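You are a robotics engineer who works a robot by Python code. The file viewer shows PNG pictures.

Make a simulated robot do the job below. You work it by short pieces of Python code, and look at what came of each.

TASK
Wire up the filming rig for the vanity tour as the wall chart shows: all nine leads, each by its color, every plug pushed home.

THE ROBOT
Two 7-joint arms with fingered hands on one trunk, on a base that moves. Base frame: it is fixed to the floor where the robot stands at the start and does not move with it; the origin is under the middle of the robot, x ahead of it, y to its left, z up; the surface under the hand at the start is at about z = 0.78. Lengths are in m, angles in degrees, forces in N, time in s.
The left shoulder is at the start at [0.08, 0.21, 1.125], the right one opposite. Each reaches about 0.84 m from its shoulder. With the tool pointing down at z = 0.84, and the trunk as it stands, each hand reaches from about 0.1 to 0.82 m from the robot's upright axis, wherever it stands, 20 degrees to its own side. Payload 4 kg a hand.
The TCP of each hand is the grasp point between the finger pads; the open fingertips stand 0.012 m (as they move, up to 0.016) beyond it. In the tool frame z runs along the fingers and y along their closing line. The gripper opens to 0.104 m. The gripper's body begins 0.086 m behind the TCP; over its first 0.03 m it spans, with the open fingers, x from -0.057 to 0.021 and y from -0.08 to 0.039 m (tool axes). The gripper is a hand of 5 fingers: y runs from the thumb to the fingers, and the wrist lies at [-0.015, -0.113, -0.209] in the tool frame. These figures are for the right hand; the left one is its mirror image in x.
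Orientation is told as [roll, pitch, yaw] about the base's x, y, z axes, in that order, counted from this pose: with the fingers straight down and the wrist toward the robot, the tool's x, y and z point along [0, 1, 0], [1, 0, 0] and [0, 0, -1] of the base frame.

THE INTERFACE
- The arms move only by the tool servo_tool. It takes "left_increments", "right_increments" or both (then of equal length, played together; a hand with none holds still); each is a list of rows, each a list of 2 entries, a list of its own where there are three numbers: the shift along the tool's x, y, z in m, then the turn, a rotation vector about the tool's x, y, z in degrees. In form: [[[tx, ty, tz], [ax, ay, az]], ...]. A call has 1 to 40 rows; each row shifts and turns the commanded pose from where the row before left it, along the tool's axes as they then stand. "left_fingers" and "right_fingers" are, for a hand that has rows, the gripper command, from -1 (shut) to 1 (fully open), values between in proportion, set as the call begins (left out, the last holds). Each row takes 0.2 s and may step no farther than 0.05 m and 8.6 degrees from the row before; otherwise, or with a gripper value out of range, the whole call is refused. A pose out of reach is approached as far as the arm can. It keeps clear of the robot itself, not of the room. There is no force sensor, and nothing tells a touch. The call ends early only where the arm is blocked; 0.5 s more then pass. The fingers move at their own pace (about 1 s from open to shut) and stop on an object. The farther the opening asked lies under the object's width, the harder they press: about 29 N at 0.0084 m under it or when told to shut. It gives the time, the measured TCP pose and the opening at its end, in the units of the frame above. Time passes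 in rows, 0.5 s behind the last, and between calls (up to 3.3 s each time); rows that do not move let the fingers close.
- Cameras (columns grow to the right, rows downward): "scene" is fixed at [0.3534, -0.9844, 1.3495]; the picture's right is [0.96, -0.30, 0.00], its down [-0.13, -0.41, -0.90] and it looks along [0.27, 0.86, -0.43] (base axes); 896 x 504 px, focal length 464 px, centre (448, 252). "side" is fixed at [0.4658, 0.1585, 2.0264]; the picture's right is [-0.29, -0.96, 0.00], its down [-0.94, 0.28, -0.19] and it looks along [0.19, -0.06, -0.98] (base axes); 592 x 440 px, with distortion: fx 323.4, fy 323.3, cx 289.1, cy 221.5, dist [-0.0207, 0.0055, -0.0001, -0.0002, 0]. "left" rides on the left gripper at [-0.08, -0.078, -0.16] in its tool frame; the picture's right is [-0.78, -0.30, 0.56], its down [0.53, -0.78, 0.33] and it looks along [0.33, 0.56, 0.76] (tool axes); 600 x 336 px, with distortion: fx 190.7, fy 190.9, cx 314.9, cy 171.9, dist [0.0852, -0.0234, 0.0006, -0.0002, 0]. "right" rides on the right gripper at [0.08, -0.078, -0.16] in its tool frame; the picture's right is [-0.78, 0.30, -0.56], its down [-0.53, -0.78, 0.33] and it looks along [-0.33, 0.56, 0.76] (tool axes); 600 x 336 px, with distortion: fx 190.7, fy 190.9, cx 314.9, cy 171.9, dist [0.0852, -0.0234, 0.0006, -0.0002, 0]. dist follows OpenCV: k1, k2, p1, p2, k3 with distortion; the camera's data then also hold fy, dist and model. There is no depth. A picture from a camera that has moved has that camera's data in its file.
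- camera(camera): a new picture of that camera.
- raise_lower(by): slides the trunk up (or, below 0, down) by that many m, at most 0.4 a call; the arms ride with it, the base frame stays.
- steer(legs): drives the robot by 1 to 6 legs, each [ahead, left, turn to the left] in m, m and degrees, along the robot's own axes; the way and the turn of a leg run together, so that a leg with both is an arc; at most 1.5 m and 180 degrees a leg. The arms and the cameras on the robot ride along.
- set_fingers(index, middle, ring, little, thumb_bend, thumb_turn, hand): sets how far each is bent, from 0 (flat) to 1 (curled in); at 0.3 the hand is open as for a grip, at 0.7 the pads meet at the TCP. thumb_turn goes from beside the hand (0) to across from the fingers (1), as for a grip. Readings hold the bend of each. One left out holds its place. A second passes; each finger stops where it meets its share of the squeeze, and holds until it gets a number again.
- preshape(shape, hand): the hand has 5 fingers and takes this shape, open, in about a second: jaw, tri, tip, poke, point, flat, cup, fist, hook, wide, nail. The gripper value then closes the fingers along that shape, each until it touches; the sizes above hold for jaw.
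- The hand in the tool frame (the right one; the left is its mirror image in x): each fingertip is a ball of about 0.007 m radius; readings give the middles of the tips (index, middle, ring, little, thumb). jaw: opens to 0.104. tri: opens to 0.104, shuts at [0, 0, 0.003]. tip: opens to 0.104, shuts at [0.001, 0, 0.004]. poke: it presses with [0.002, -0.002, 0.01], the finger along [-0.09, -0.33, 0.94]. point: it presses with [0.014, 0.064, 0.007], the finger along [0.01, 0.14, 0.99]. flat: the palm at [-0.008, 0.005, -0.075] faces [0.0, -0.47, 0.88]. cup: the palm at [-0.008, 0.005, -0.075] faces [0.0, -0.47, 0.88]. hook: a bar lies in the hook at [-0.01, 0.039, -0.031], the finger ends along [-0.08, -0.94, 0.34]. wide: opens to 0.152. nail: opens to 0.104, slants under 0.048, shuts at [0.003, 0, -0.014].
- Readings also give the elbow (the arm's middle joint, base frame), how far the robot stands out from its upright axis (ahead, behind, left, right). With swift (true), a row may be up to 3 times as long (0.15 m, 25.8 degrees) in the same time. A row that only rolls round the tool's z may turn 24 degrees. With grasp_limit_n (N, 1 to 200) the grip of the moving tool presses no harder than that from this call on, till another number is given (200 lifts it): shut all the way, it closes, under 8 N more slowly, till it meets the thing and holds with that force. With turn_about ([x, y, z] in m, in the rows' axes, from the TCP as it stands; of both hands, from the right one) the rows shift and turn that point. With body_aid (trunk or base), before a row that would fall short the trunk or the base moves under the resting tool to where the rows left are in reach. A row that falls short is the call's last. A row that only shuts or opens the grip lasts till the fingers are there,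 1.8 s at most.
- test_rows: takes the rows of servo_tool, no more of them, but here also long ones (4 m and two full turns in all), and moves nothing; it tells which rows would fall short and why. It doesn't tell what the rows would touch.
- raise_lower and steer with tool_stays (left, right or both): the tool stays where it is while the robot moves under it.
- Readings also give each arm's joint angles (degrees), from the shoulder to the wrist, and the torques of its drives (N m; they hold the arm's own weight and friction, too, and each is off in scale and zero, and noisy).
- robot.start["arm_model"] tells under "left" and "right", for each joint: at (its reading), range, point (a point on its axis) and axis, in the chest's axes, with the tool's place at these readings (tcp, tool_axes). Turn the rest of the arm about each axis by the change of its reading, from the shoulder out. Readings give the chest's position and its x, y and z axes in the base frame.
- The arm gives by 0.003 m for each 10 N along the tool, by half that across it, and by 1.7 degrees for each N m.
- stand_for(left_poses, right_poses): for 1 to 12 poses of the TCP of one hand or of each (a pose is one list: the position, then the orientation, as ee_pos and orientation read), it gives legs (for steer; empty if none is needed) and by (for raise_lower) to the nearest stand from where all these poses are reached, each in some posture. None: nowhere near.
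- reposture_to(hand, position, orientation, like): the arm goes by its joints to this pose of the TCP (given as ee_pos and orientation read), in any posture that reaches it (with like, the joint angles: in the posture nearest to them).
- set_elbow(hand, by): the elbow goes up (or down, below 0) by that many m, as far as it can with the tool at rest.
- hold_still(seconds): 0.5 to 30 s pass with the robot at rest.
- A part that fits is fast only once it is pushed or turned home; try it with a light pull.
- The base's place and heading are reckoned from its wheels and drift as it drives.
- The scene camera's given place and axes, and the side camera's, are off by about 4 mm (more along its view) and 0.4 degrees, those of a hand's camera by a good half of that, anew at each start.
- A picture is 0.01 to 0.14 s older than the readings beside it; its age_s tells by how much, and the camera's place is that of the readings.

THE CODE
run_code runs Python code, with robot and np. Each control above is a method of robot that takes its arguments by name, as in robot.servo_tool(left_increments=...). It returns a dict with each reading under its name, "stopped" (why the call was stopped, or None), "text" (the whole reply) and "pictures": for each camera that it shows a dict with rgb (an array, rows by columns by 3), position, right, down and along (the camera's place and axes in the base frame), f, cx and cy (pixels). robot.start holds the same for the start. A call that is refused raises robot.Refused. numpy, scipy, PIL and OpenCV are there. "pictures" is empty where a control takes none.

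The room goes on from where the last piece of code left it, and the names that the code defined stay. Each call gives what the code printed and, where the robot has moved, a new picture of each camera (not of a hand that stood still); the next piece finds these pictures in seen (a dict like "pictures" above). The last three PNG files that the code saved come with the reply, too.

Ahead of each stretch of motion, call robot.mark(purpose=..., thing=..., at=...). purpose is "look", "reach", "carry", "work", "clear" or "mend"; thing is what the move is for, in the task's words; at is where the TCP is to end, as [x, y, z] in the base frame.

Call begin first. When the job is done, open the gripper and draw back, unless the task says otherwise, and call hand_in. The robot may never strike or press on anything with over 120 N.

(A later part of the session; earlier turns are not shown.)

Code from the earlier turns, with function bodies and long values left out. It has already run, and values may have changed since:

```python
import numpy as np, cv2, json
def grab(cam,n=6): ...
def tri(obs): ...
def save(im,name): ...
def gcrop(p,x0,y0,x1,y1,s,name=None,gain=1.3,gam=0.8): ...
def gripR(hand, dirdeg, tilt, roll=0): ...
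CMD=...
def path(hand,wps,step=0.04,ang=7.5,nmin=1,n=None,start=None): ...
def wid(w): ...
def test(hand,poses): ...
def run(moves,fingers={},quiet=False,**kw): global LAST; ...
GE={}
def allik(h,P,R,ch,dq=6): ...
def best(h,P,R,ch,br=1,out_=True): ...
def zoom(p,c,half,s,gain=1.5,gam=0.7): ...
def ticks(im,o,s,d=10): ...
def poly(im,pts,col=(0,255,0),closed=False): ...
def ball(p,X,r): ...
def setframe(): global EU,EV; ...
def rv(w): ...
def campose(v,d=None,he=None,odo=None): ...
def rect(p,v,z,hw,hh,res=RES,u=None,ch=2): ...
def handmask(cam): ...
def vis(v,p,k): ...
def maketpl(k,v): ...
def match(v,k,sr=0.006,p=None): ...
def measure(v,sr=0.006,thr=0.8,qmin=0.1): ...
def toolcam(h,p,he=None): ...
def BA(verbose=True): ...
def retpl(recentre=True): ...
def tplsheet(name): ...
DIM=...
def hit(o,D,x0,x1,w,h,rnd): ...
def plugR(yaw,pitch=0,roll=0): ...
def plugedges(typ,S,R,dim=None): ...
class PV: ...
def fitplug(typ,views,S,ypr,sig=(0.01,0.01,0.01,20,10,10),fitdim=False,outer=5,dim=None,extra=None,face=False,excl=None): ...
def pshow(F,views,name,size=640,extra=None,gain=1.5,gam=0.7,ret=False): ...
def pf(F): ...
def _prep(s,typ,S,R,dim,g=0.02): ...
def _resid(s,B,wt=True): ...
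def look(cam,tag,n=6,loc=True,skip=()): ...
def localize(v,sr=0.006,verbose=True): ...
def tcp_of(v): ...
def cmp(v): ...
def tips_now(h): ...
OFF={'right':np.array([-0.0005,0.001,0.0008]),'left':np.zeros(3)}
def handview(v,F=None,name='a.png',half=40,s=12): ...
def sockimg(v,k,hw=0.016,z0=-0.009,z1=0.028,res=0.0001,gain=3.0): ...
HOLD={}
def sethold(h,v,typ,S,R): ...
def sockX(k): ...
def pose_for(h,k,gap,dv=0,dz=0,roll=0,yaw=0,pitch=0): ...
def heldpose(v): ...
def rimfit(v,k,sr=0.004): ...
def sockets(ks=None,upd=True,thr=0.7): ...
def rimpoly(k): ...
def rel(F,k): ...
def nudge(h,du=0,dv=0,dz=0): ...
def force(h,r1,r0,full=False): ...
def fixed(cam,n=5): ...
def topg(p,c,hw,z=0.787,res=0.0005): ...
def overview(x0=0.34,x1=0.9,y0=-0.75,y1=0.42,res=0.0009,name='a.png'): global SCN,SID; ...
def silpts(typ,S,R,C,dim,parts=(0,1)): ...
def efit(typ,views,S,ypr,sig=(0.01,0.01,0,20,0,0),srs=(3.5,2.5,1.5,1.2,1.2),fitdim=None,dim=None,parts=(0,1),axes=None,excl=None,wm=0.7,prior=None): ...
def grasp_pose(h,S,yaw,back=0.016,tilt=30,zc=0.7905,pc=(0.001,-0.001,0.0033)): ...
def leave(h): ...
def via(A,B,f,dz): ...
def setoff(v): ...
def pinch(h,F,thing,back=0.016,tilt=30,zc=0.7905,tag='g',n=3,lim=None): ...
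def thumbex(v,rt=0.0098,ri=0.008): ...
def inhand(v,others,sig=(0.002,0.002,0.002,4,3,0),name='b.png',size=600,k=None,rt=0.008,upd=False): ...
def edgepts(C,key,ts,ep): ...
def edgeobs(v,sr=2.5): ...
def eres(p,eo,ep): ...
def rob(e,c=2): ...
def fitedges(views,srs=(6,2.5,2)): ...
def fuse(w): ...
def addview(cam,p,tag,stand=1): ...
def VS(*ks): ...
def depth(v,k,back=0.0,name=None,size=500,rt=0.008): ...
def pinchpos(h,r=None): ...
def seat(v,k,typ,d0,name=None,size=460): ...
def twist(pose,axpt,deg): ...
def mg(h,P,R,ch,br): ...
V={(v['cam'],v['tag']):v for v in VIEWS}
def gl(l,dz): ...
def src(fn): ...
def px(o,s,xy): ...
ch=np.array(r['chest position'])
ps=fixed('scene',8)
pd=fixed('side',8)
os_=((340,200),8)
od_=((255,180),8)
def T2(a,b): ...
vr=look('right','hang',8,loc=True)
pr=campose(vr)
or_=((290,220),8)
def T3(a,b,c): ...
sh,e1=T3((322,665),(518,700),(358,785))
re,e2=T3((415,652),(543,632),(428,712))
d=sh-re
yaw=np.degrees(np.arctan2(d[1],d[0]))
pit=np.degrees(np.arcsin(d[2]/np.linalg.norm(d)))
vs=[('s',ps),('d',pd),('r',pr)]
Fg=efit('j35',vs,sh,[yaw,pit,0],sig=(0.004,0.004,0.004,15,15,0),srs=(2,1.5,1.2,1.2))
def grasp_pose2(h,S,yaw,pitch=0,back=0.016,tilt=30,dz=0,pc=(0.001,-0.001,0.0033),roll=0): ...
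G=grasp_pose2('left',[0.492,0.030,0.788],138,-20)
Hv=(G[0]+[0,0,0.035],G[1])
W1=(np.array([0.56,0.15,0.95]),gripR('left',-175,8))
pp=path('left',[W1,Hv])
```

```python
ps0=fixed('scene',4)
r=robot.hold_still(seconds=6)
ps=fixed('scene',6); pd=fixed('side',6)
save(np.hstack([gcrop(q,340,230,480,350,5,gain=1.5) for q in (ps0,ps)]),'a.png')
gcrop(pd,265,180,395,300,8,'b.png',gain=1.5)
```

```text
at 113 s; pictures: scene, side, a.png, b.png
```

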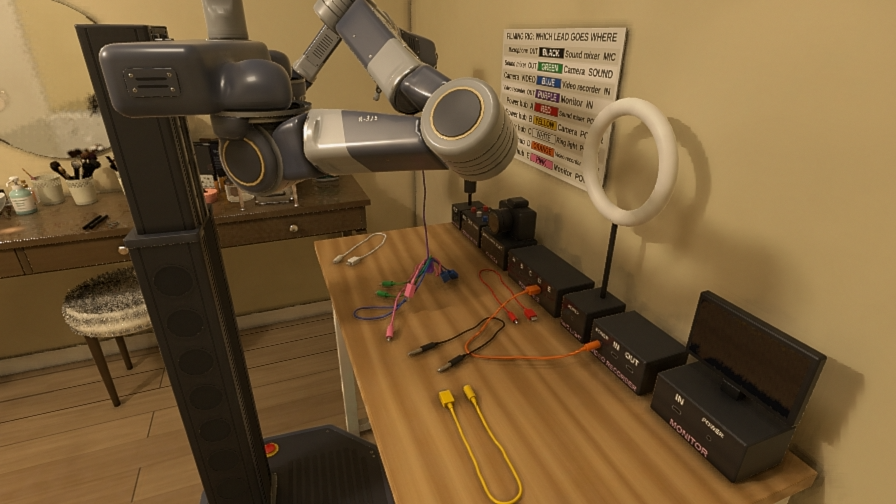

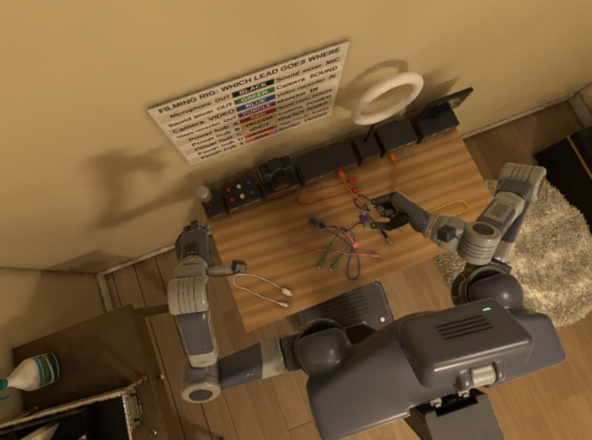

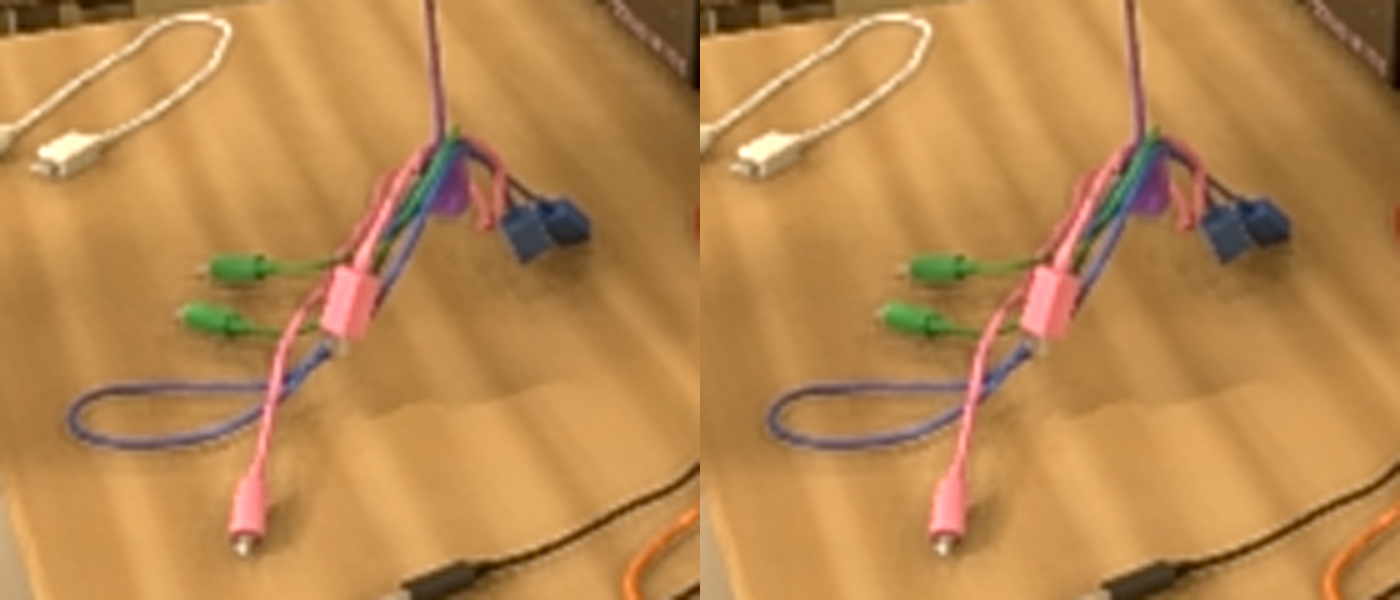

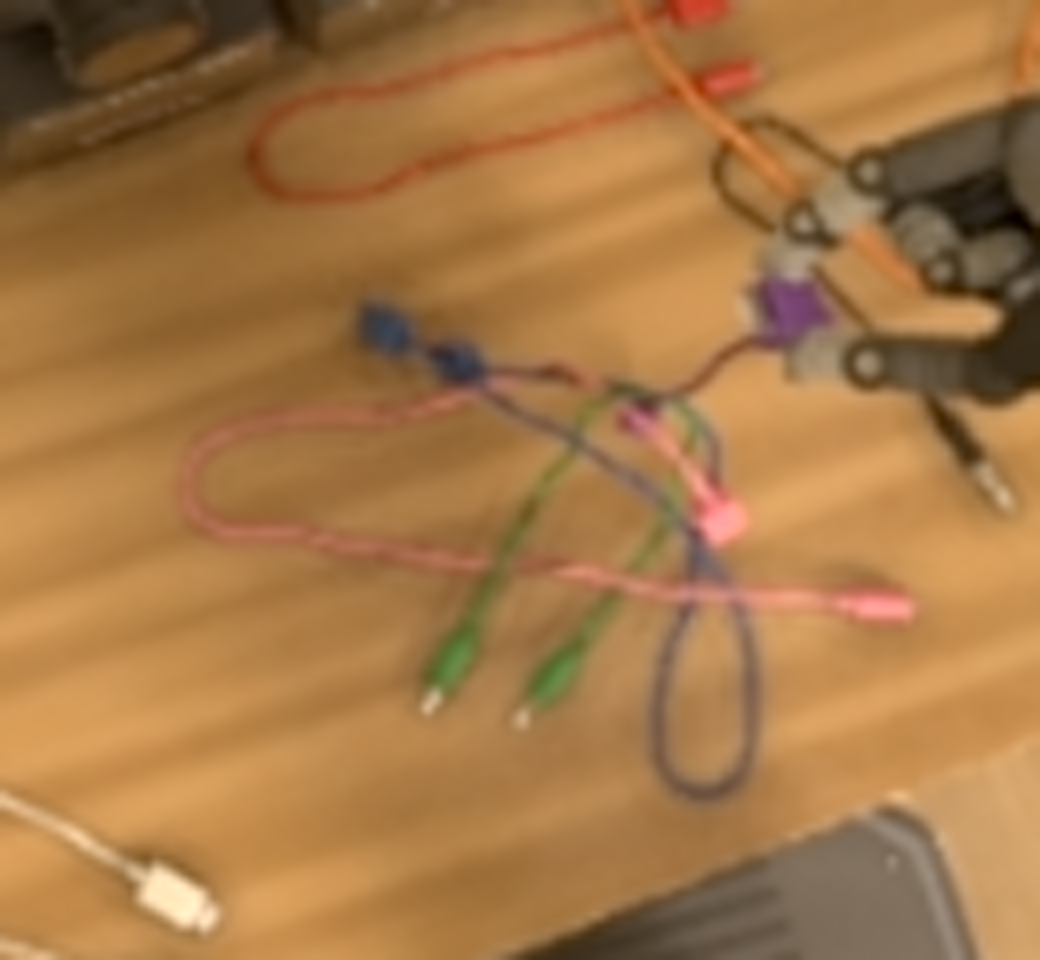

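```python
os_=((340,230),5); od_=((265,180),8)
sh,e1=tri([(ps,px(*os_,(213,268))),(pd,px(*od_,(438,688)))]); re,e2=tri([(ps,px(*os_,(260,268))),(pd,px(*od_,(465,640)))]); print(sh,re)
d=sh-re; yaw=np.degrees(np.arctan2(d[1],d[0])); sh[2]=0.787
vs=[('s',ps),('d',pd)]
Fg=efit('j35',vs,sh,[yaw,0,0],sig=(0.004,0.004,0.002,15,8,0),srs=(2,1.5,1.2,1.2)); pf(Fg)
G=grasp_pose('left',np.r_[Fg['S'][:2],0.787],Fg['ypr'][0],0.016,30,0.7878)
Hv=(G[0]+[0,0,0.03],G[1]); W1=(np.array([0.55,0.16,0.95]),gripR('left',-178,20))
pp=path('left',[W1,Hv],step=0.045,ang=8.2); print(len(pp),test('left',pp))
robot.mark(purpose='reach',thing='green lead',at=G[0].tolist())
robot.preshape(shape='tip',hand='left')
r=run({'left':pp},{'left':wid(0.040)})
V['lg1']=v=look('left','g1hov',8); cmp(v)
gcrop(campose(v),0,0,600,336,2.2,'a.png')
handview(v,Fg,'b.png',half=50,s=8)
```

```text
[0.4954 0.0267 0.7874] [0.5143 0.008  0.794 ]
j35 S [0.4966 0.0265 0.7878] ypr [135.9  -5.2   0. ] dim [28.  11.5 11.5 14.   3.5  3.5] sd [0.83 1.12 0.91] [3.4 4.1 0. ] 0.38
18 every row is in reach
left fingertips at the last pose, as now bent (base frame): [[0.463, -0.025, 0.821], [0.472, -0.036, 0.812], [0.484, -0.048, 0.807], [0.502, -0.061, 0.816], [0.548, 0.055, 0.819]]
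left t 118.3 stop None pos [0.5086 0.0123 0.8186] err mm [-0.6 -0.6 -1.6] rot err [-0.07  0.07  0.01] w 0.0404
   q [28.8, 55.6, -93.1, 79.5, 98.8, -100.4, -68.8] elbow [0.5081, 0.2666, 1.026] chest [0.2242, -0.0825, 1.1948] tips [0.0002, 0.027, 0.004] [0.0005, -0.0283, 0.0031]
no labels
vision-cmd [-0.6  0.  -2.3] [-0.07  0.1  -0.  ] read-cmd [-0.6 -0.6 -1.6] cam-cmd [-0.6  0.  -2.3] fk-cmd [-1.8 -1.  -0.8]
at 119 s; pictures: scene, left, side, a.png, b.png
```

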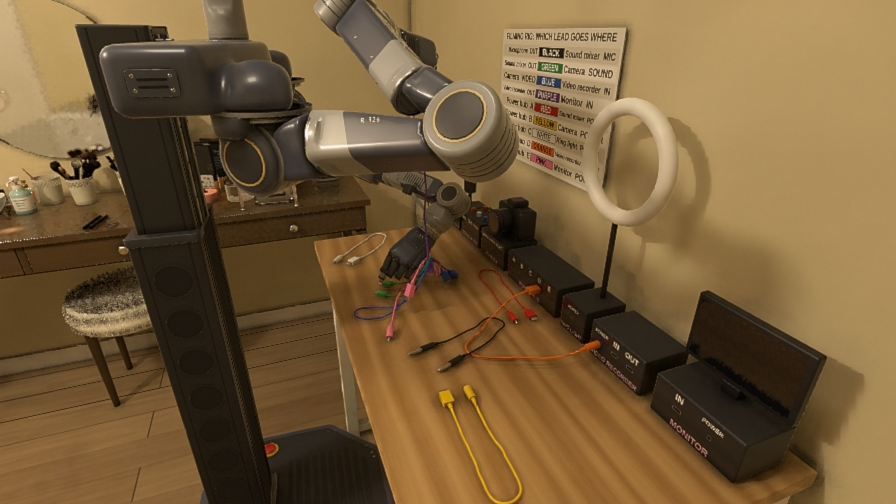

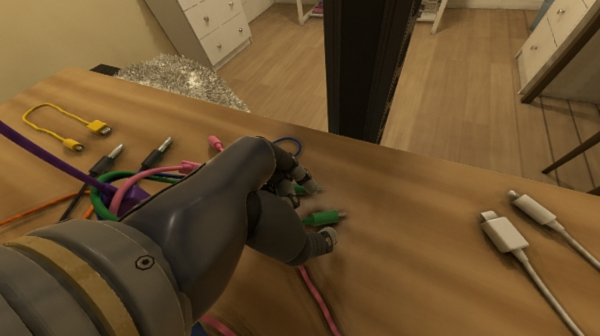

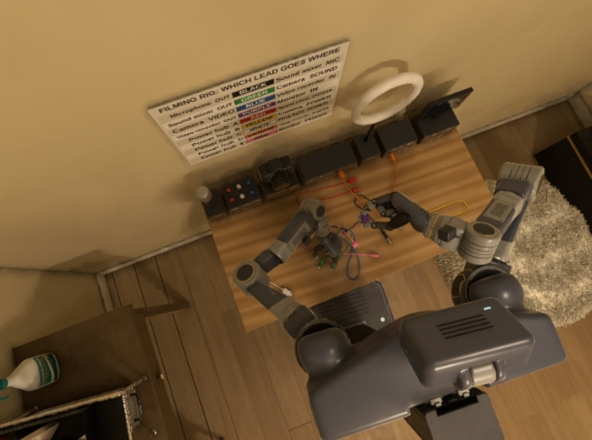

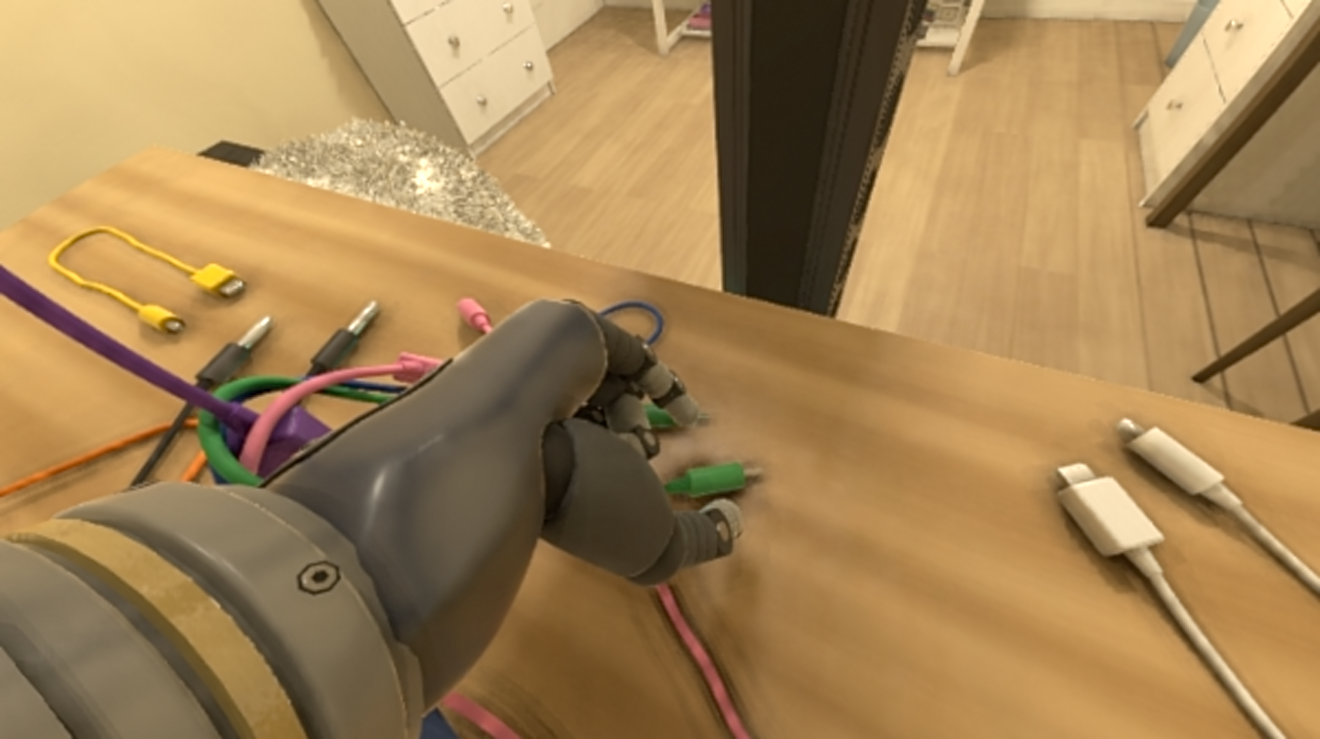

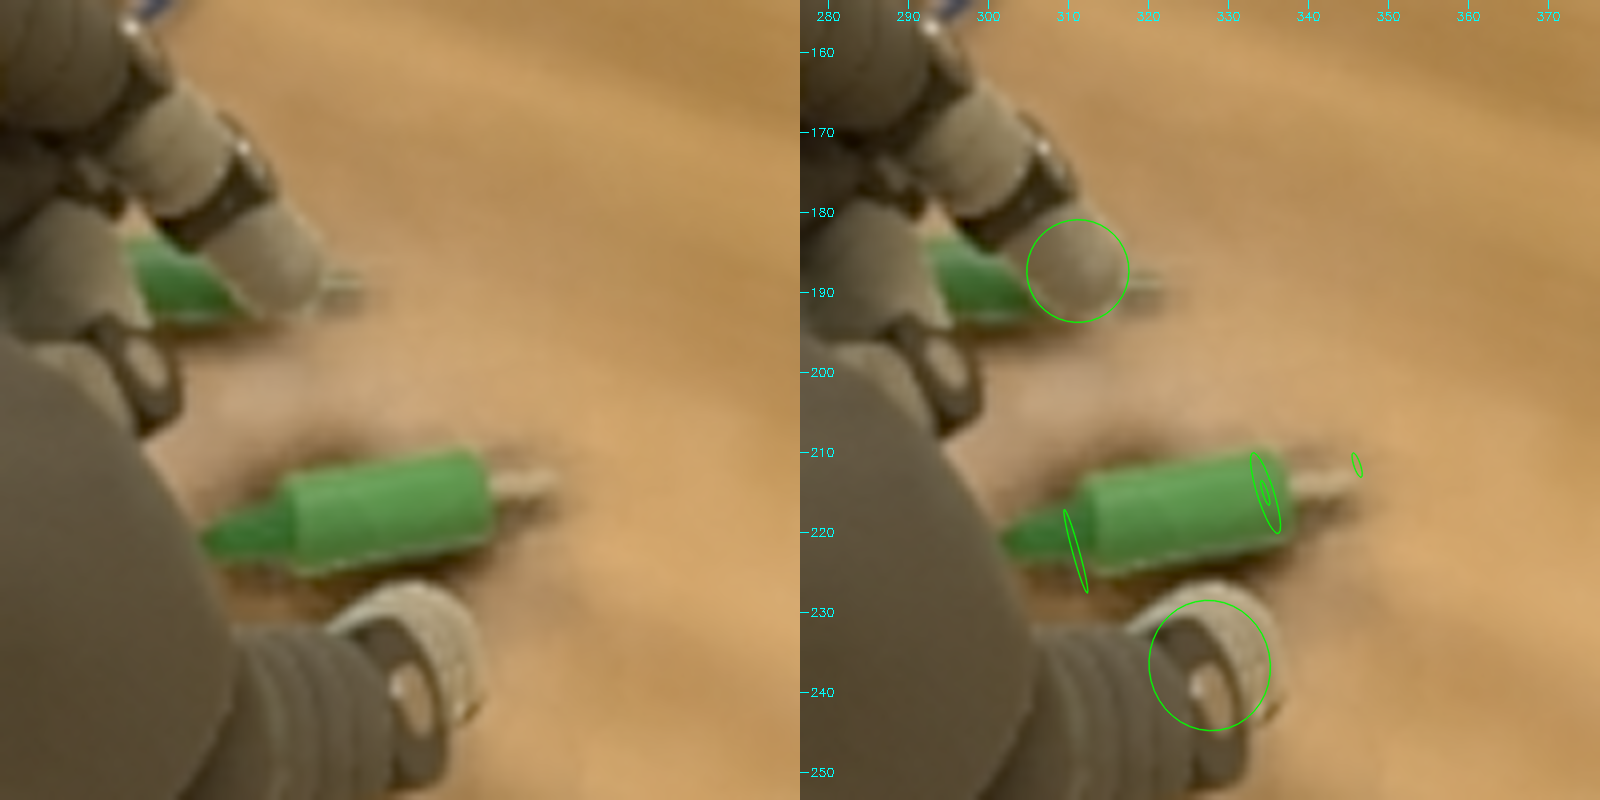

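```python
pl=campose(v); ps=fixed('scene',6); pd=fixed('side',6)
vs=[('left',pl),('s',ps)]
Fg=efit('j35',vs,Fg['S']+0.002*Fg['R'][:,0],[130,0,0],sig=(0.004,0.004,0.002,15,6,0),srs=(2.5,1.5,1.2,1.2),fitdim=[0.001,0.001,0,0.003,0,0],dim=[0.028,0.0125,0.0125,0.010,0.0035,0.0035],excl={'left':thumbex(v)}); pf(Fg); pshow(Fg,vs,'a.png',520)
gcrop(pl,40,130,220,250,7,'b.png',gain=1.4)
gcrop(ps,350,190,490,330,8,'c.png',gain=1.6)
print(r['left_fingertips'])
```

```text
j35 S [0.4964 0.0284 0.7884] ypr [130.  -10.5   0. ] dim [27.8 13.  13.   9.7  3.5  3.5] sd [0.3  0.41 0.7 ] [1.3 2.6 0. ] 0.29
[[0.0002, 0.027, 0.004], [0.0088, -0.0036, -0.0468], [0.0246, -0.0073, -0.055], [0.0357, -0.0082, -0.0619], [0.0005, -0.0283, 0.0031]]
at 119 s; pictures: a.png, b.png, c.png
```

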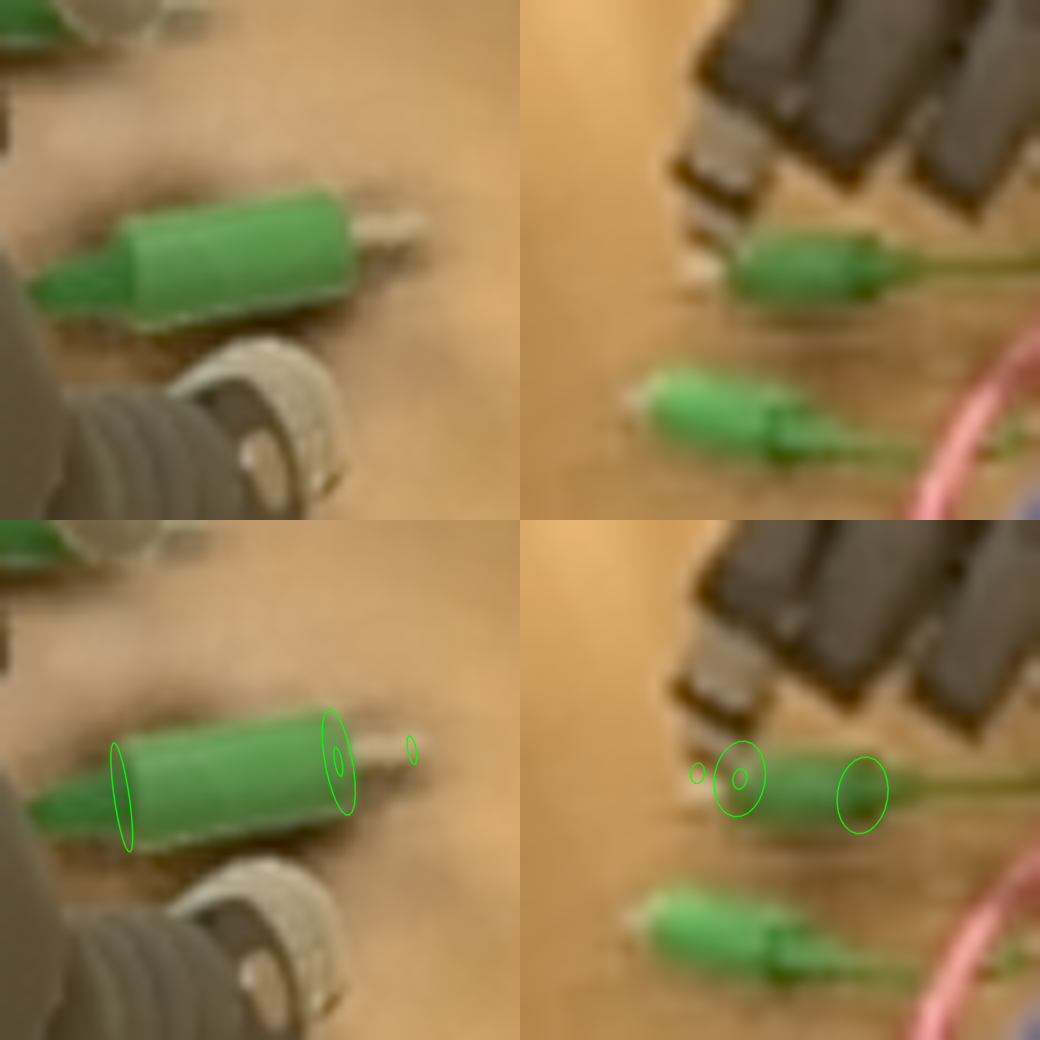

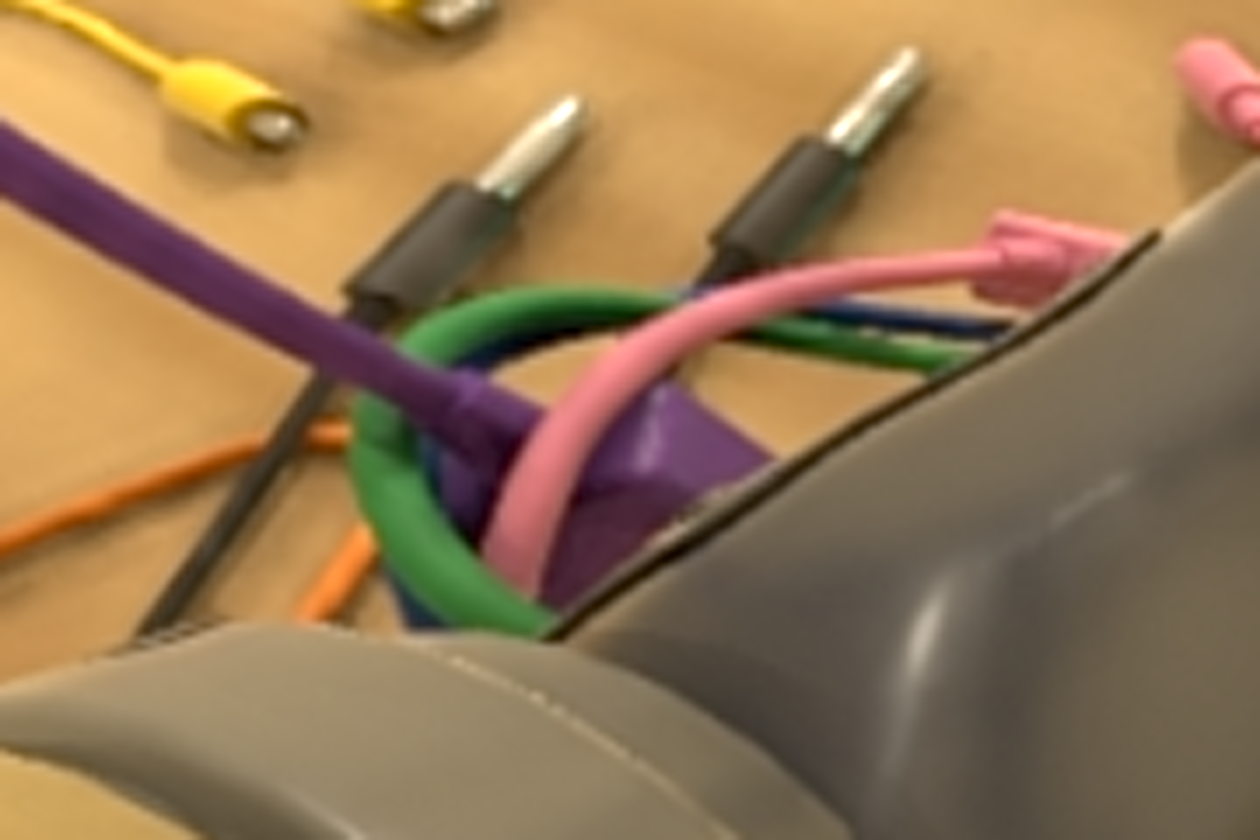

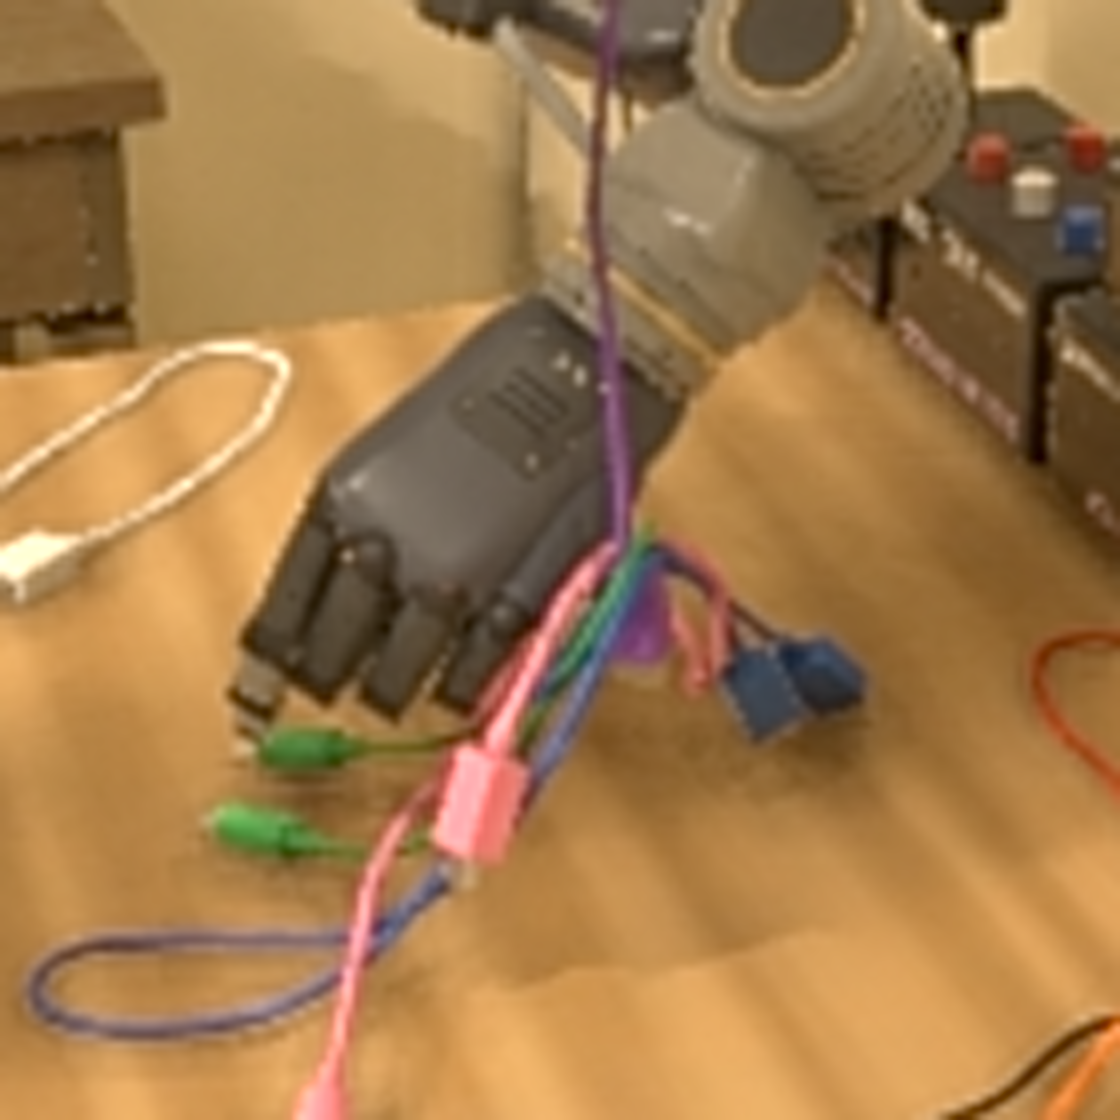

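```python
DIM['j35']=[0.028,0.0128,0.0128,0.0105,0.0035,0.0035]
setoff(v)
G=grasp_pose2('left',Fg['S'],Fg['ypr'][0],Fg['ypr'][1],0.016,30,-0.0005); print(G[0],OFF)
robot.mark(purpose='reach',thing='green lead',at=G[0].tolist())
r=run({'left':path('left',[(G[0]+[0,0,0.009],G[1]),G],n=3)},{'left':wid(0.034)})
V['lg1d']=v=look('left','g1down',5); cmp(v); ps=fixed('scene',5)
vs=[('left',campose(v)),('s',ps)]
F2=efit('j35',vs,Fg['S'],Fg['ypr'],sig=(0.004,0.004,0.002,10,6,0),srs=(2.5,1.5,1.2),excl={'left':thumbex(v)}); pf(F2); pshow(F2,vs,'a.png',480)
handview(v,F2,'b.png',half=40,s=10)
```

```text
[0.5076 0.0141 0.796 ] {'right': array([-0.0007,  0.0002, -0.0004]), 'left': array([-0.0006,  0.    , -0.0023])}
left t 119.6 stop None pos [0.507  0.0128 0.7964] err mm [-0.6 -1.3  0.4] rot err [-0.36 -0.17 -0.09] w 0.0318
   q [34.0, 53.9, -96.7, 85.6, 93.1, -95.0, -78.2] elbow [0.493, 0.2823, 1.0225] chest [0.224, -0.0823, 1.1941] tips [0.0001, 0.0234, 0.0036] [-0.0006, -0.0234, 0.003]
no labels
vision-cmd [-1.3 -0.8 -0.7] [-0.26 -0.16 -0.02] read-cmd [-0.6 -1.3  0.4] cam-cmd [-1.3 -0.8 -0.7] fk-cmd [-3.2 -1.2  0.3]
j35 S [0.4967 0.0285 0.7882] ypr [130.9 -13.3   0. ] dim [28.  12.8 12.8 10.5  3.5  3.5] sd [0.31 0.56 1.04] [1.6 3.2 0. ] 0.43
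at 120 s; pictures: scene, left, side, a.png, b.png
```

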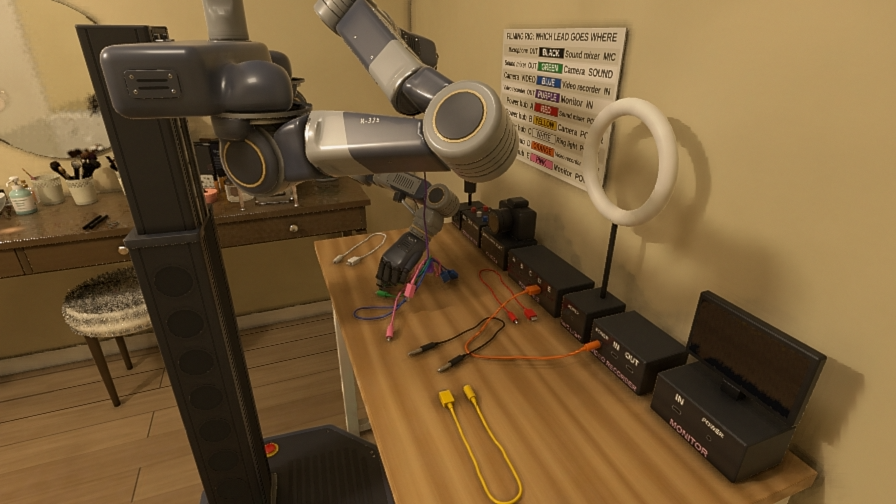

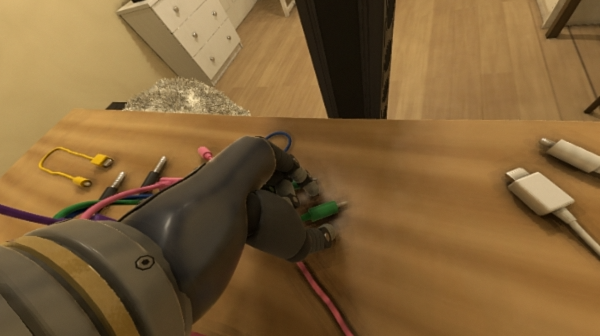

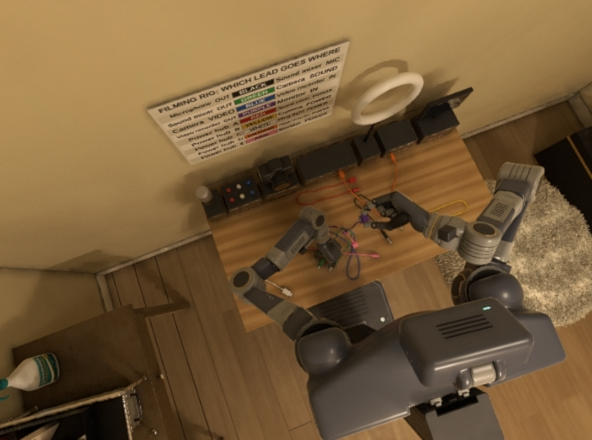

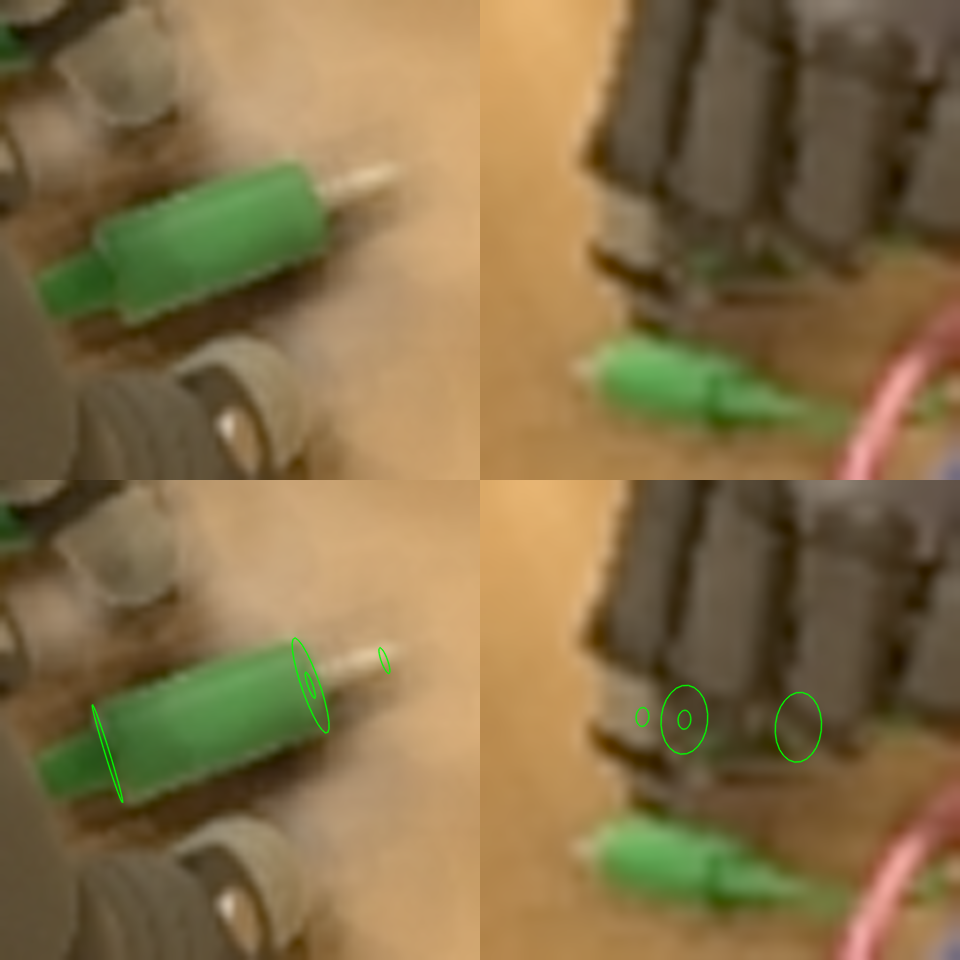

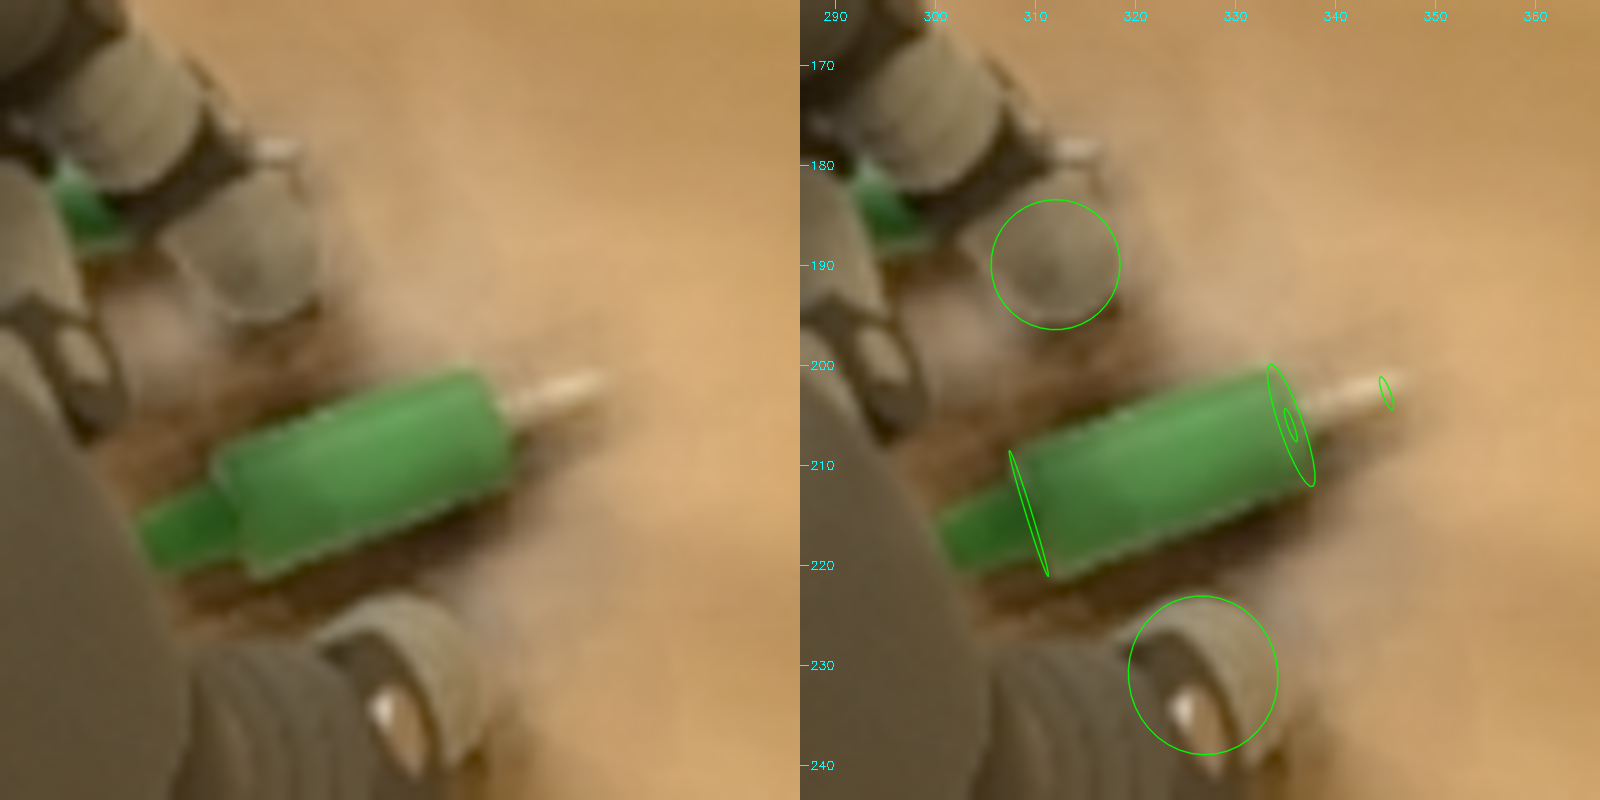

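```python
G=(G[0]+[0.0005,0.0005,-0.0025],G[1])
r=run({'left':[G,G]},quiet=True)
r=run({'left':[G]},{'left':-1},grasp_limit_n=5)
V['lg1g']=v=look('left','g1grip',5); cmp(v)
vs=[('left',campose(v))]
F3=efit('j35',vs,Fg['S'],Fg['ypr'],sig=(0.004,0.004,0.001,10,4,0),srs=(2.5,1.5,1.2),excl={'left':thumbex(v,0.0085)}); pf(F3)
handview(v,F3,'b.png',half=30,s=13)
```

```text
left t 122.1 stop None pos [0.5061 0.0139 0.7942] err mm [-2.  -0.7  0.7] rot err [-0.36 -0.17  0.01] w 0.0055
   q [34.1, 53.7, -96.9, 85.3, 92.8, -94.8, -78.4] elbow [0.4924, 0.2803, 1.0167] chest [0.2238, -0.0823, 1.1941] tips [-0.0006, 0.0125, 0.0049] [0.0002, -0.0105, 0.0025]
no labels
vision-cmd [-2.3 -0.6 -0.6] [-0.29 -0.17 -0.03] read-cmd [-2.  -0.7  0.7] cam-cmd [-2.3 -0.6 -0.6] fk-cmd [-3.5 -1.1  0.2]
j35 S [0.4946 0.0282 0.7885] ypr [127.2 -11.    0. ] dim [28.  12.8 12.8 10.5  3.5  3.5] sd [0.42 0.52 0.97] [2.  3.8 0. ] 0.23
at 122 s; pictures: scene, left, side, b.png
```

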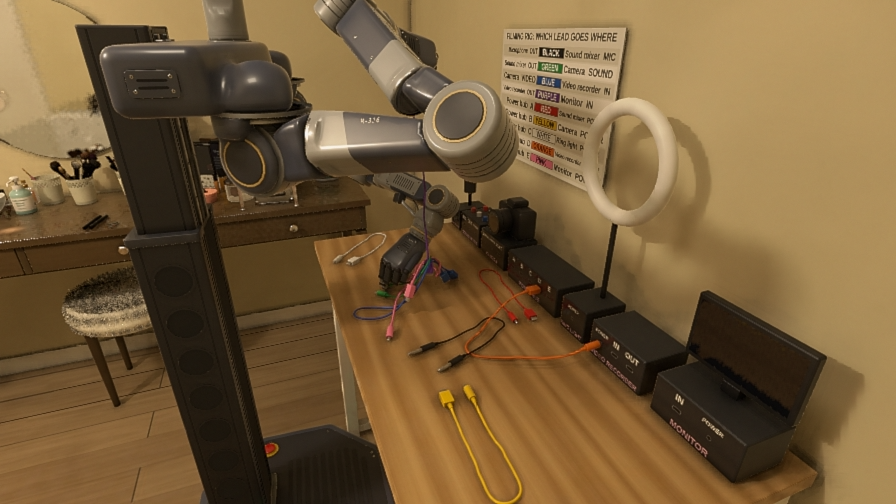

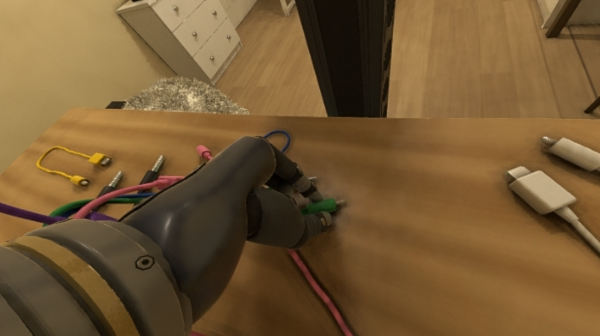

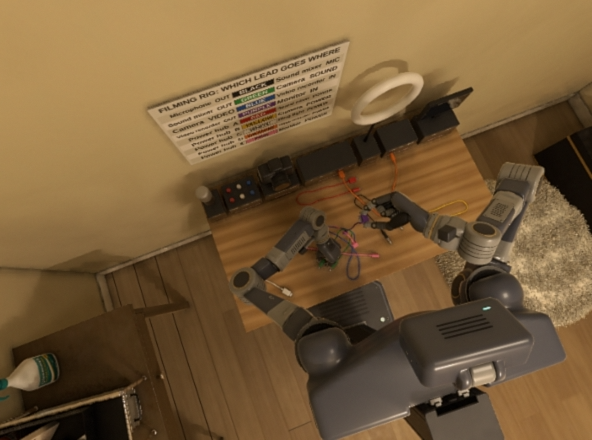

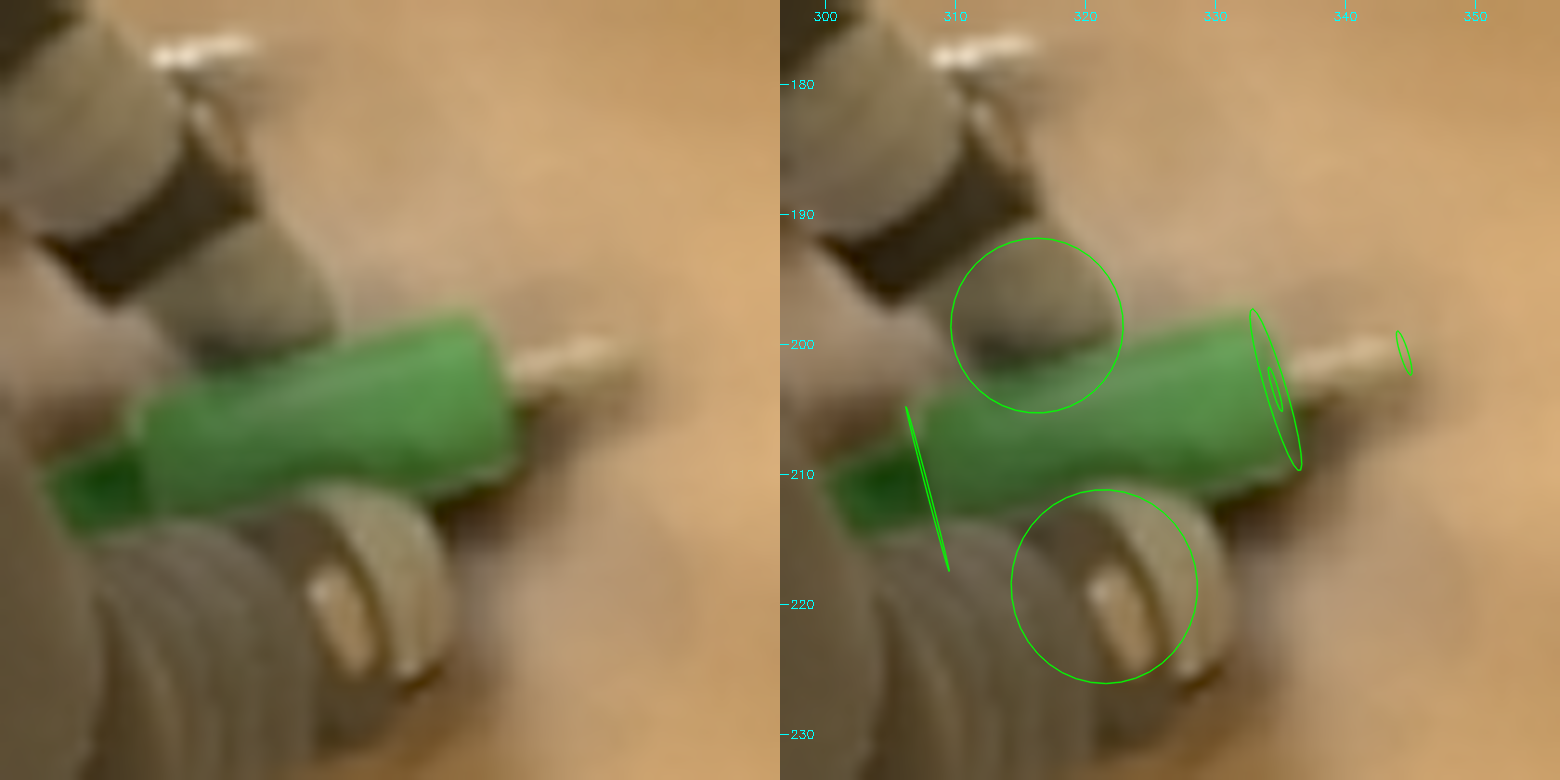

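```python
sethold('left',v,'j35',F3['S'],F3['R']); print(HOLD['left'])
P0_,R0_=CMD['left']
W=[(P0_+[0,0.004,0.025],R0_),(np.array([0.555,0.12,0.885]),gripR('left',132,25)),(np.array([0.63,0.19,0.94]),gripR('left',135,30))]
pp=path('left',W,step=0.025); print(len(pp),test('left',pp))
robot.mark(purpose='carry',thing='green lead',at=W[-1][0].tolist())
r=run({'left':pp},{'left':-1},grasp_limit_n=15)
V['lg1p']=v=look('left','g1pull',5); cmp(v); ps=fixed('scene',5); pd=fixed('side',5)
gcrop(ps,340,190,500,350,7,'a.png',gain=1.6)
gcrop(pd,235,160,395,300,7,'b.png',gain=1.5)
handview(v,heldpose(v),'c.png',half=30,s=10)
```

```text
{'typ': 'j35', 'S': array([-0.0157, -0.0006,  0.01  ]), 'R': array([[-0.8632, -0.0455, -0.5029],
       [-0.0478,  0.9988, -0.0083],
       [ 0.5027,  0.0169, -0.8643]])}
13 every row is in reach
left fingertips at the last pose, as now bent (base frame): [[0.618, 0.183, 0.937], [0.656, 0.167, 0.984], [0.671, 0.157, 0.982], [0.68, 0.148, 0.981], [0.635, 0.198, 0.938]]
left t 125.5 stop None pos [0.6287 0.1897 0.9417] err mm [-1.3 -0.3  1.7] rot err [0.14 0.   0.2 ] w 0.0042
   q [36.1, 89.8, -108.3, 60.8, 125.4, -111.9, -99.6] elbow [0.5348, 0.3197, 1.2068] chest [0.2262, -0.0814, 1.1982] tips [-0.0039, 0.0102, 0.0053] [-0.0009, -0.0099, 0.0031]
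no labels
vision-cmd [-1.9 -0.1  0.8] [ 0.11 -0.11  0.19] read-cmd [-1.3 -0.3  1.7] cam-cmd [-1.9 -0.1  0.8] fk-cmd [-1.2 -0.4  2.9]
at 128 s; pictures: scene, left, side, a.png, b.png, c.png
```

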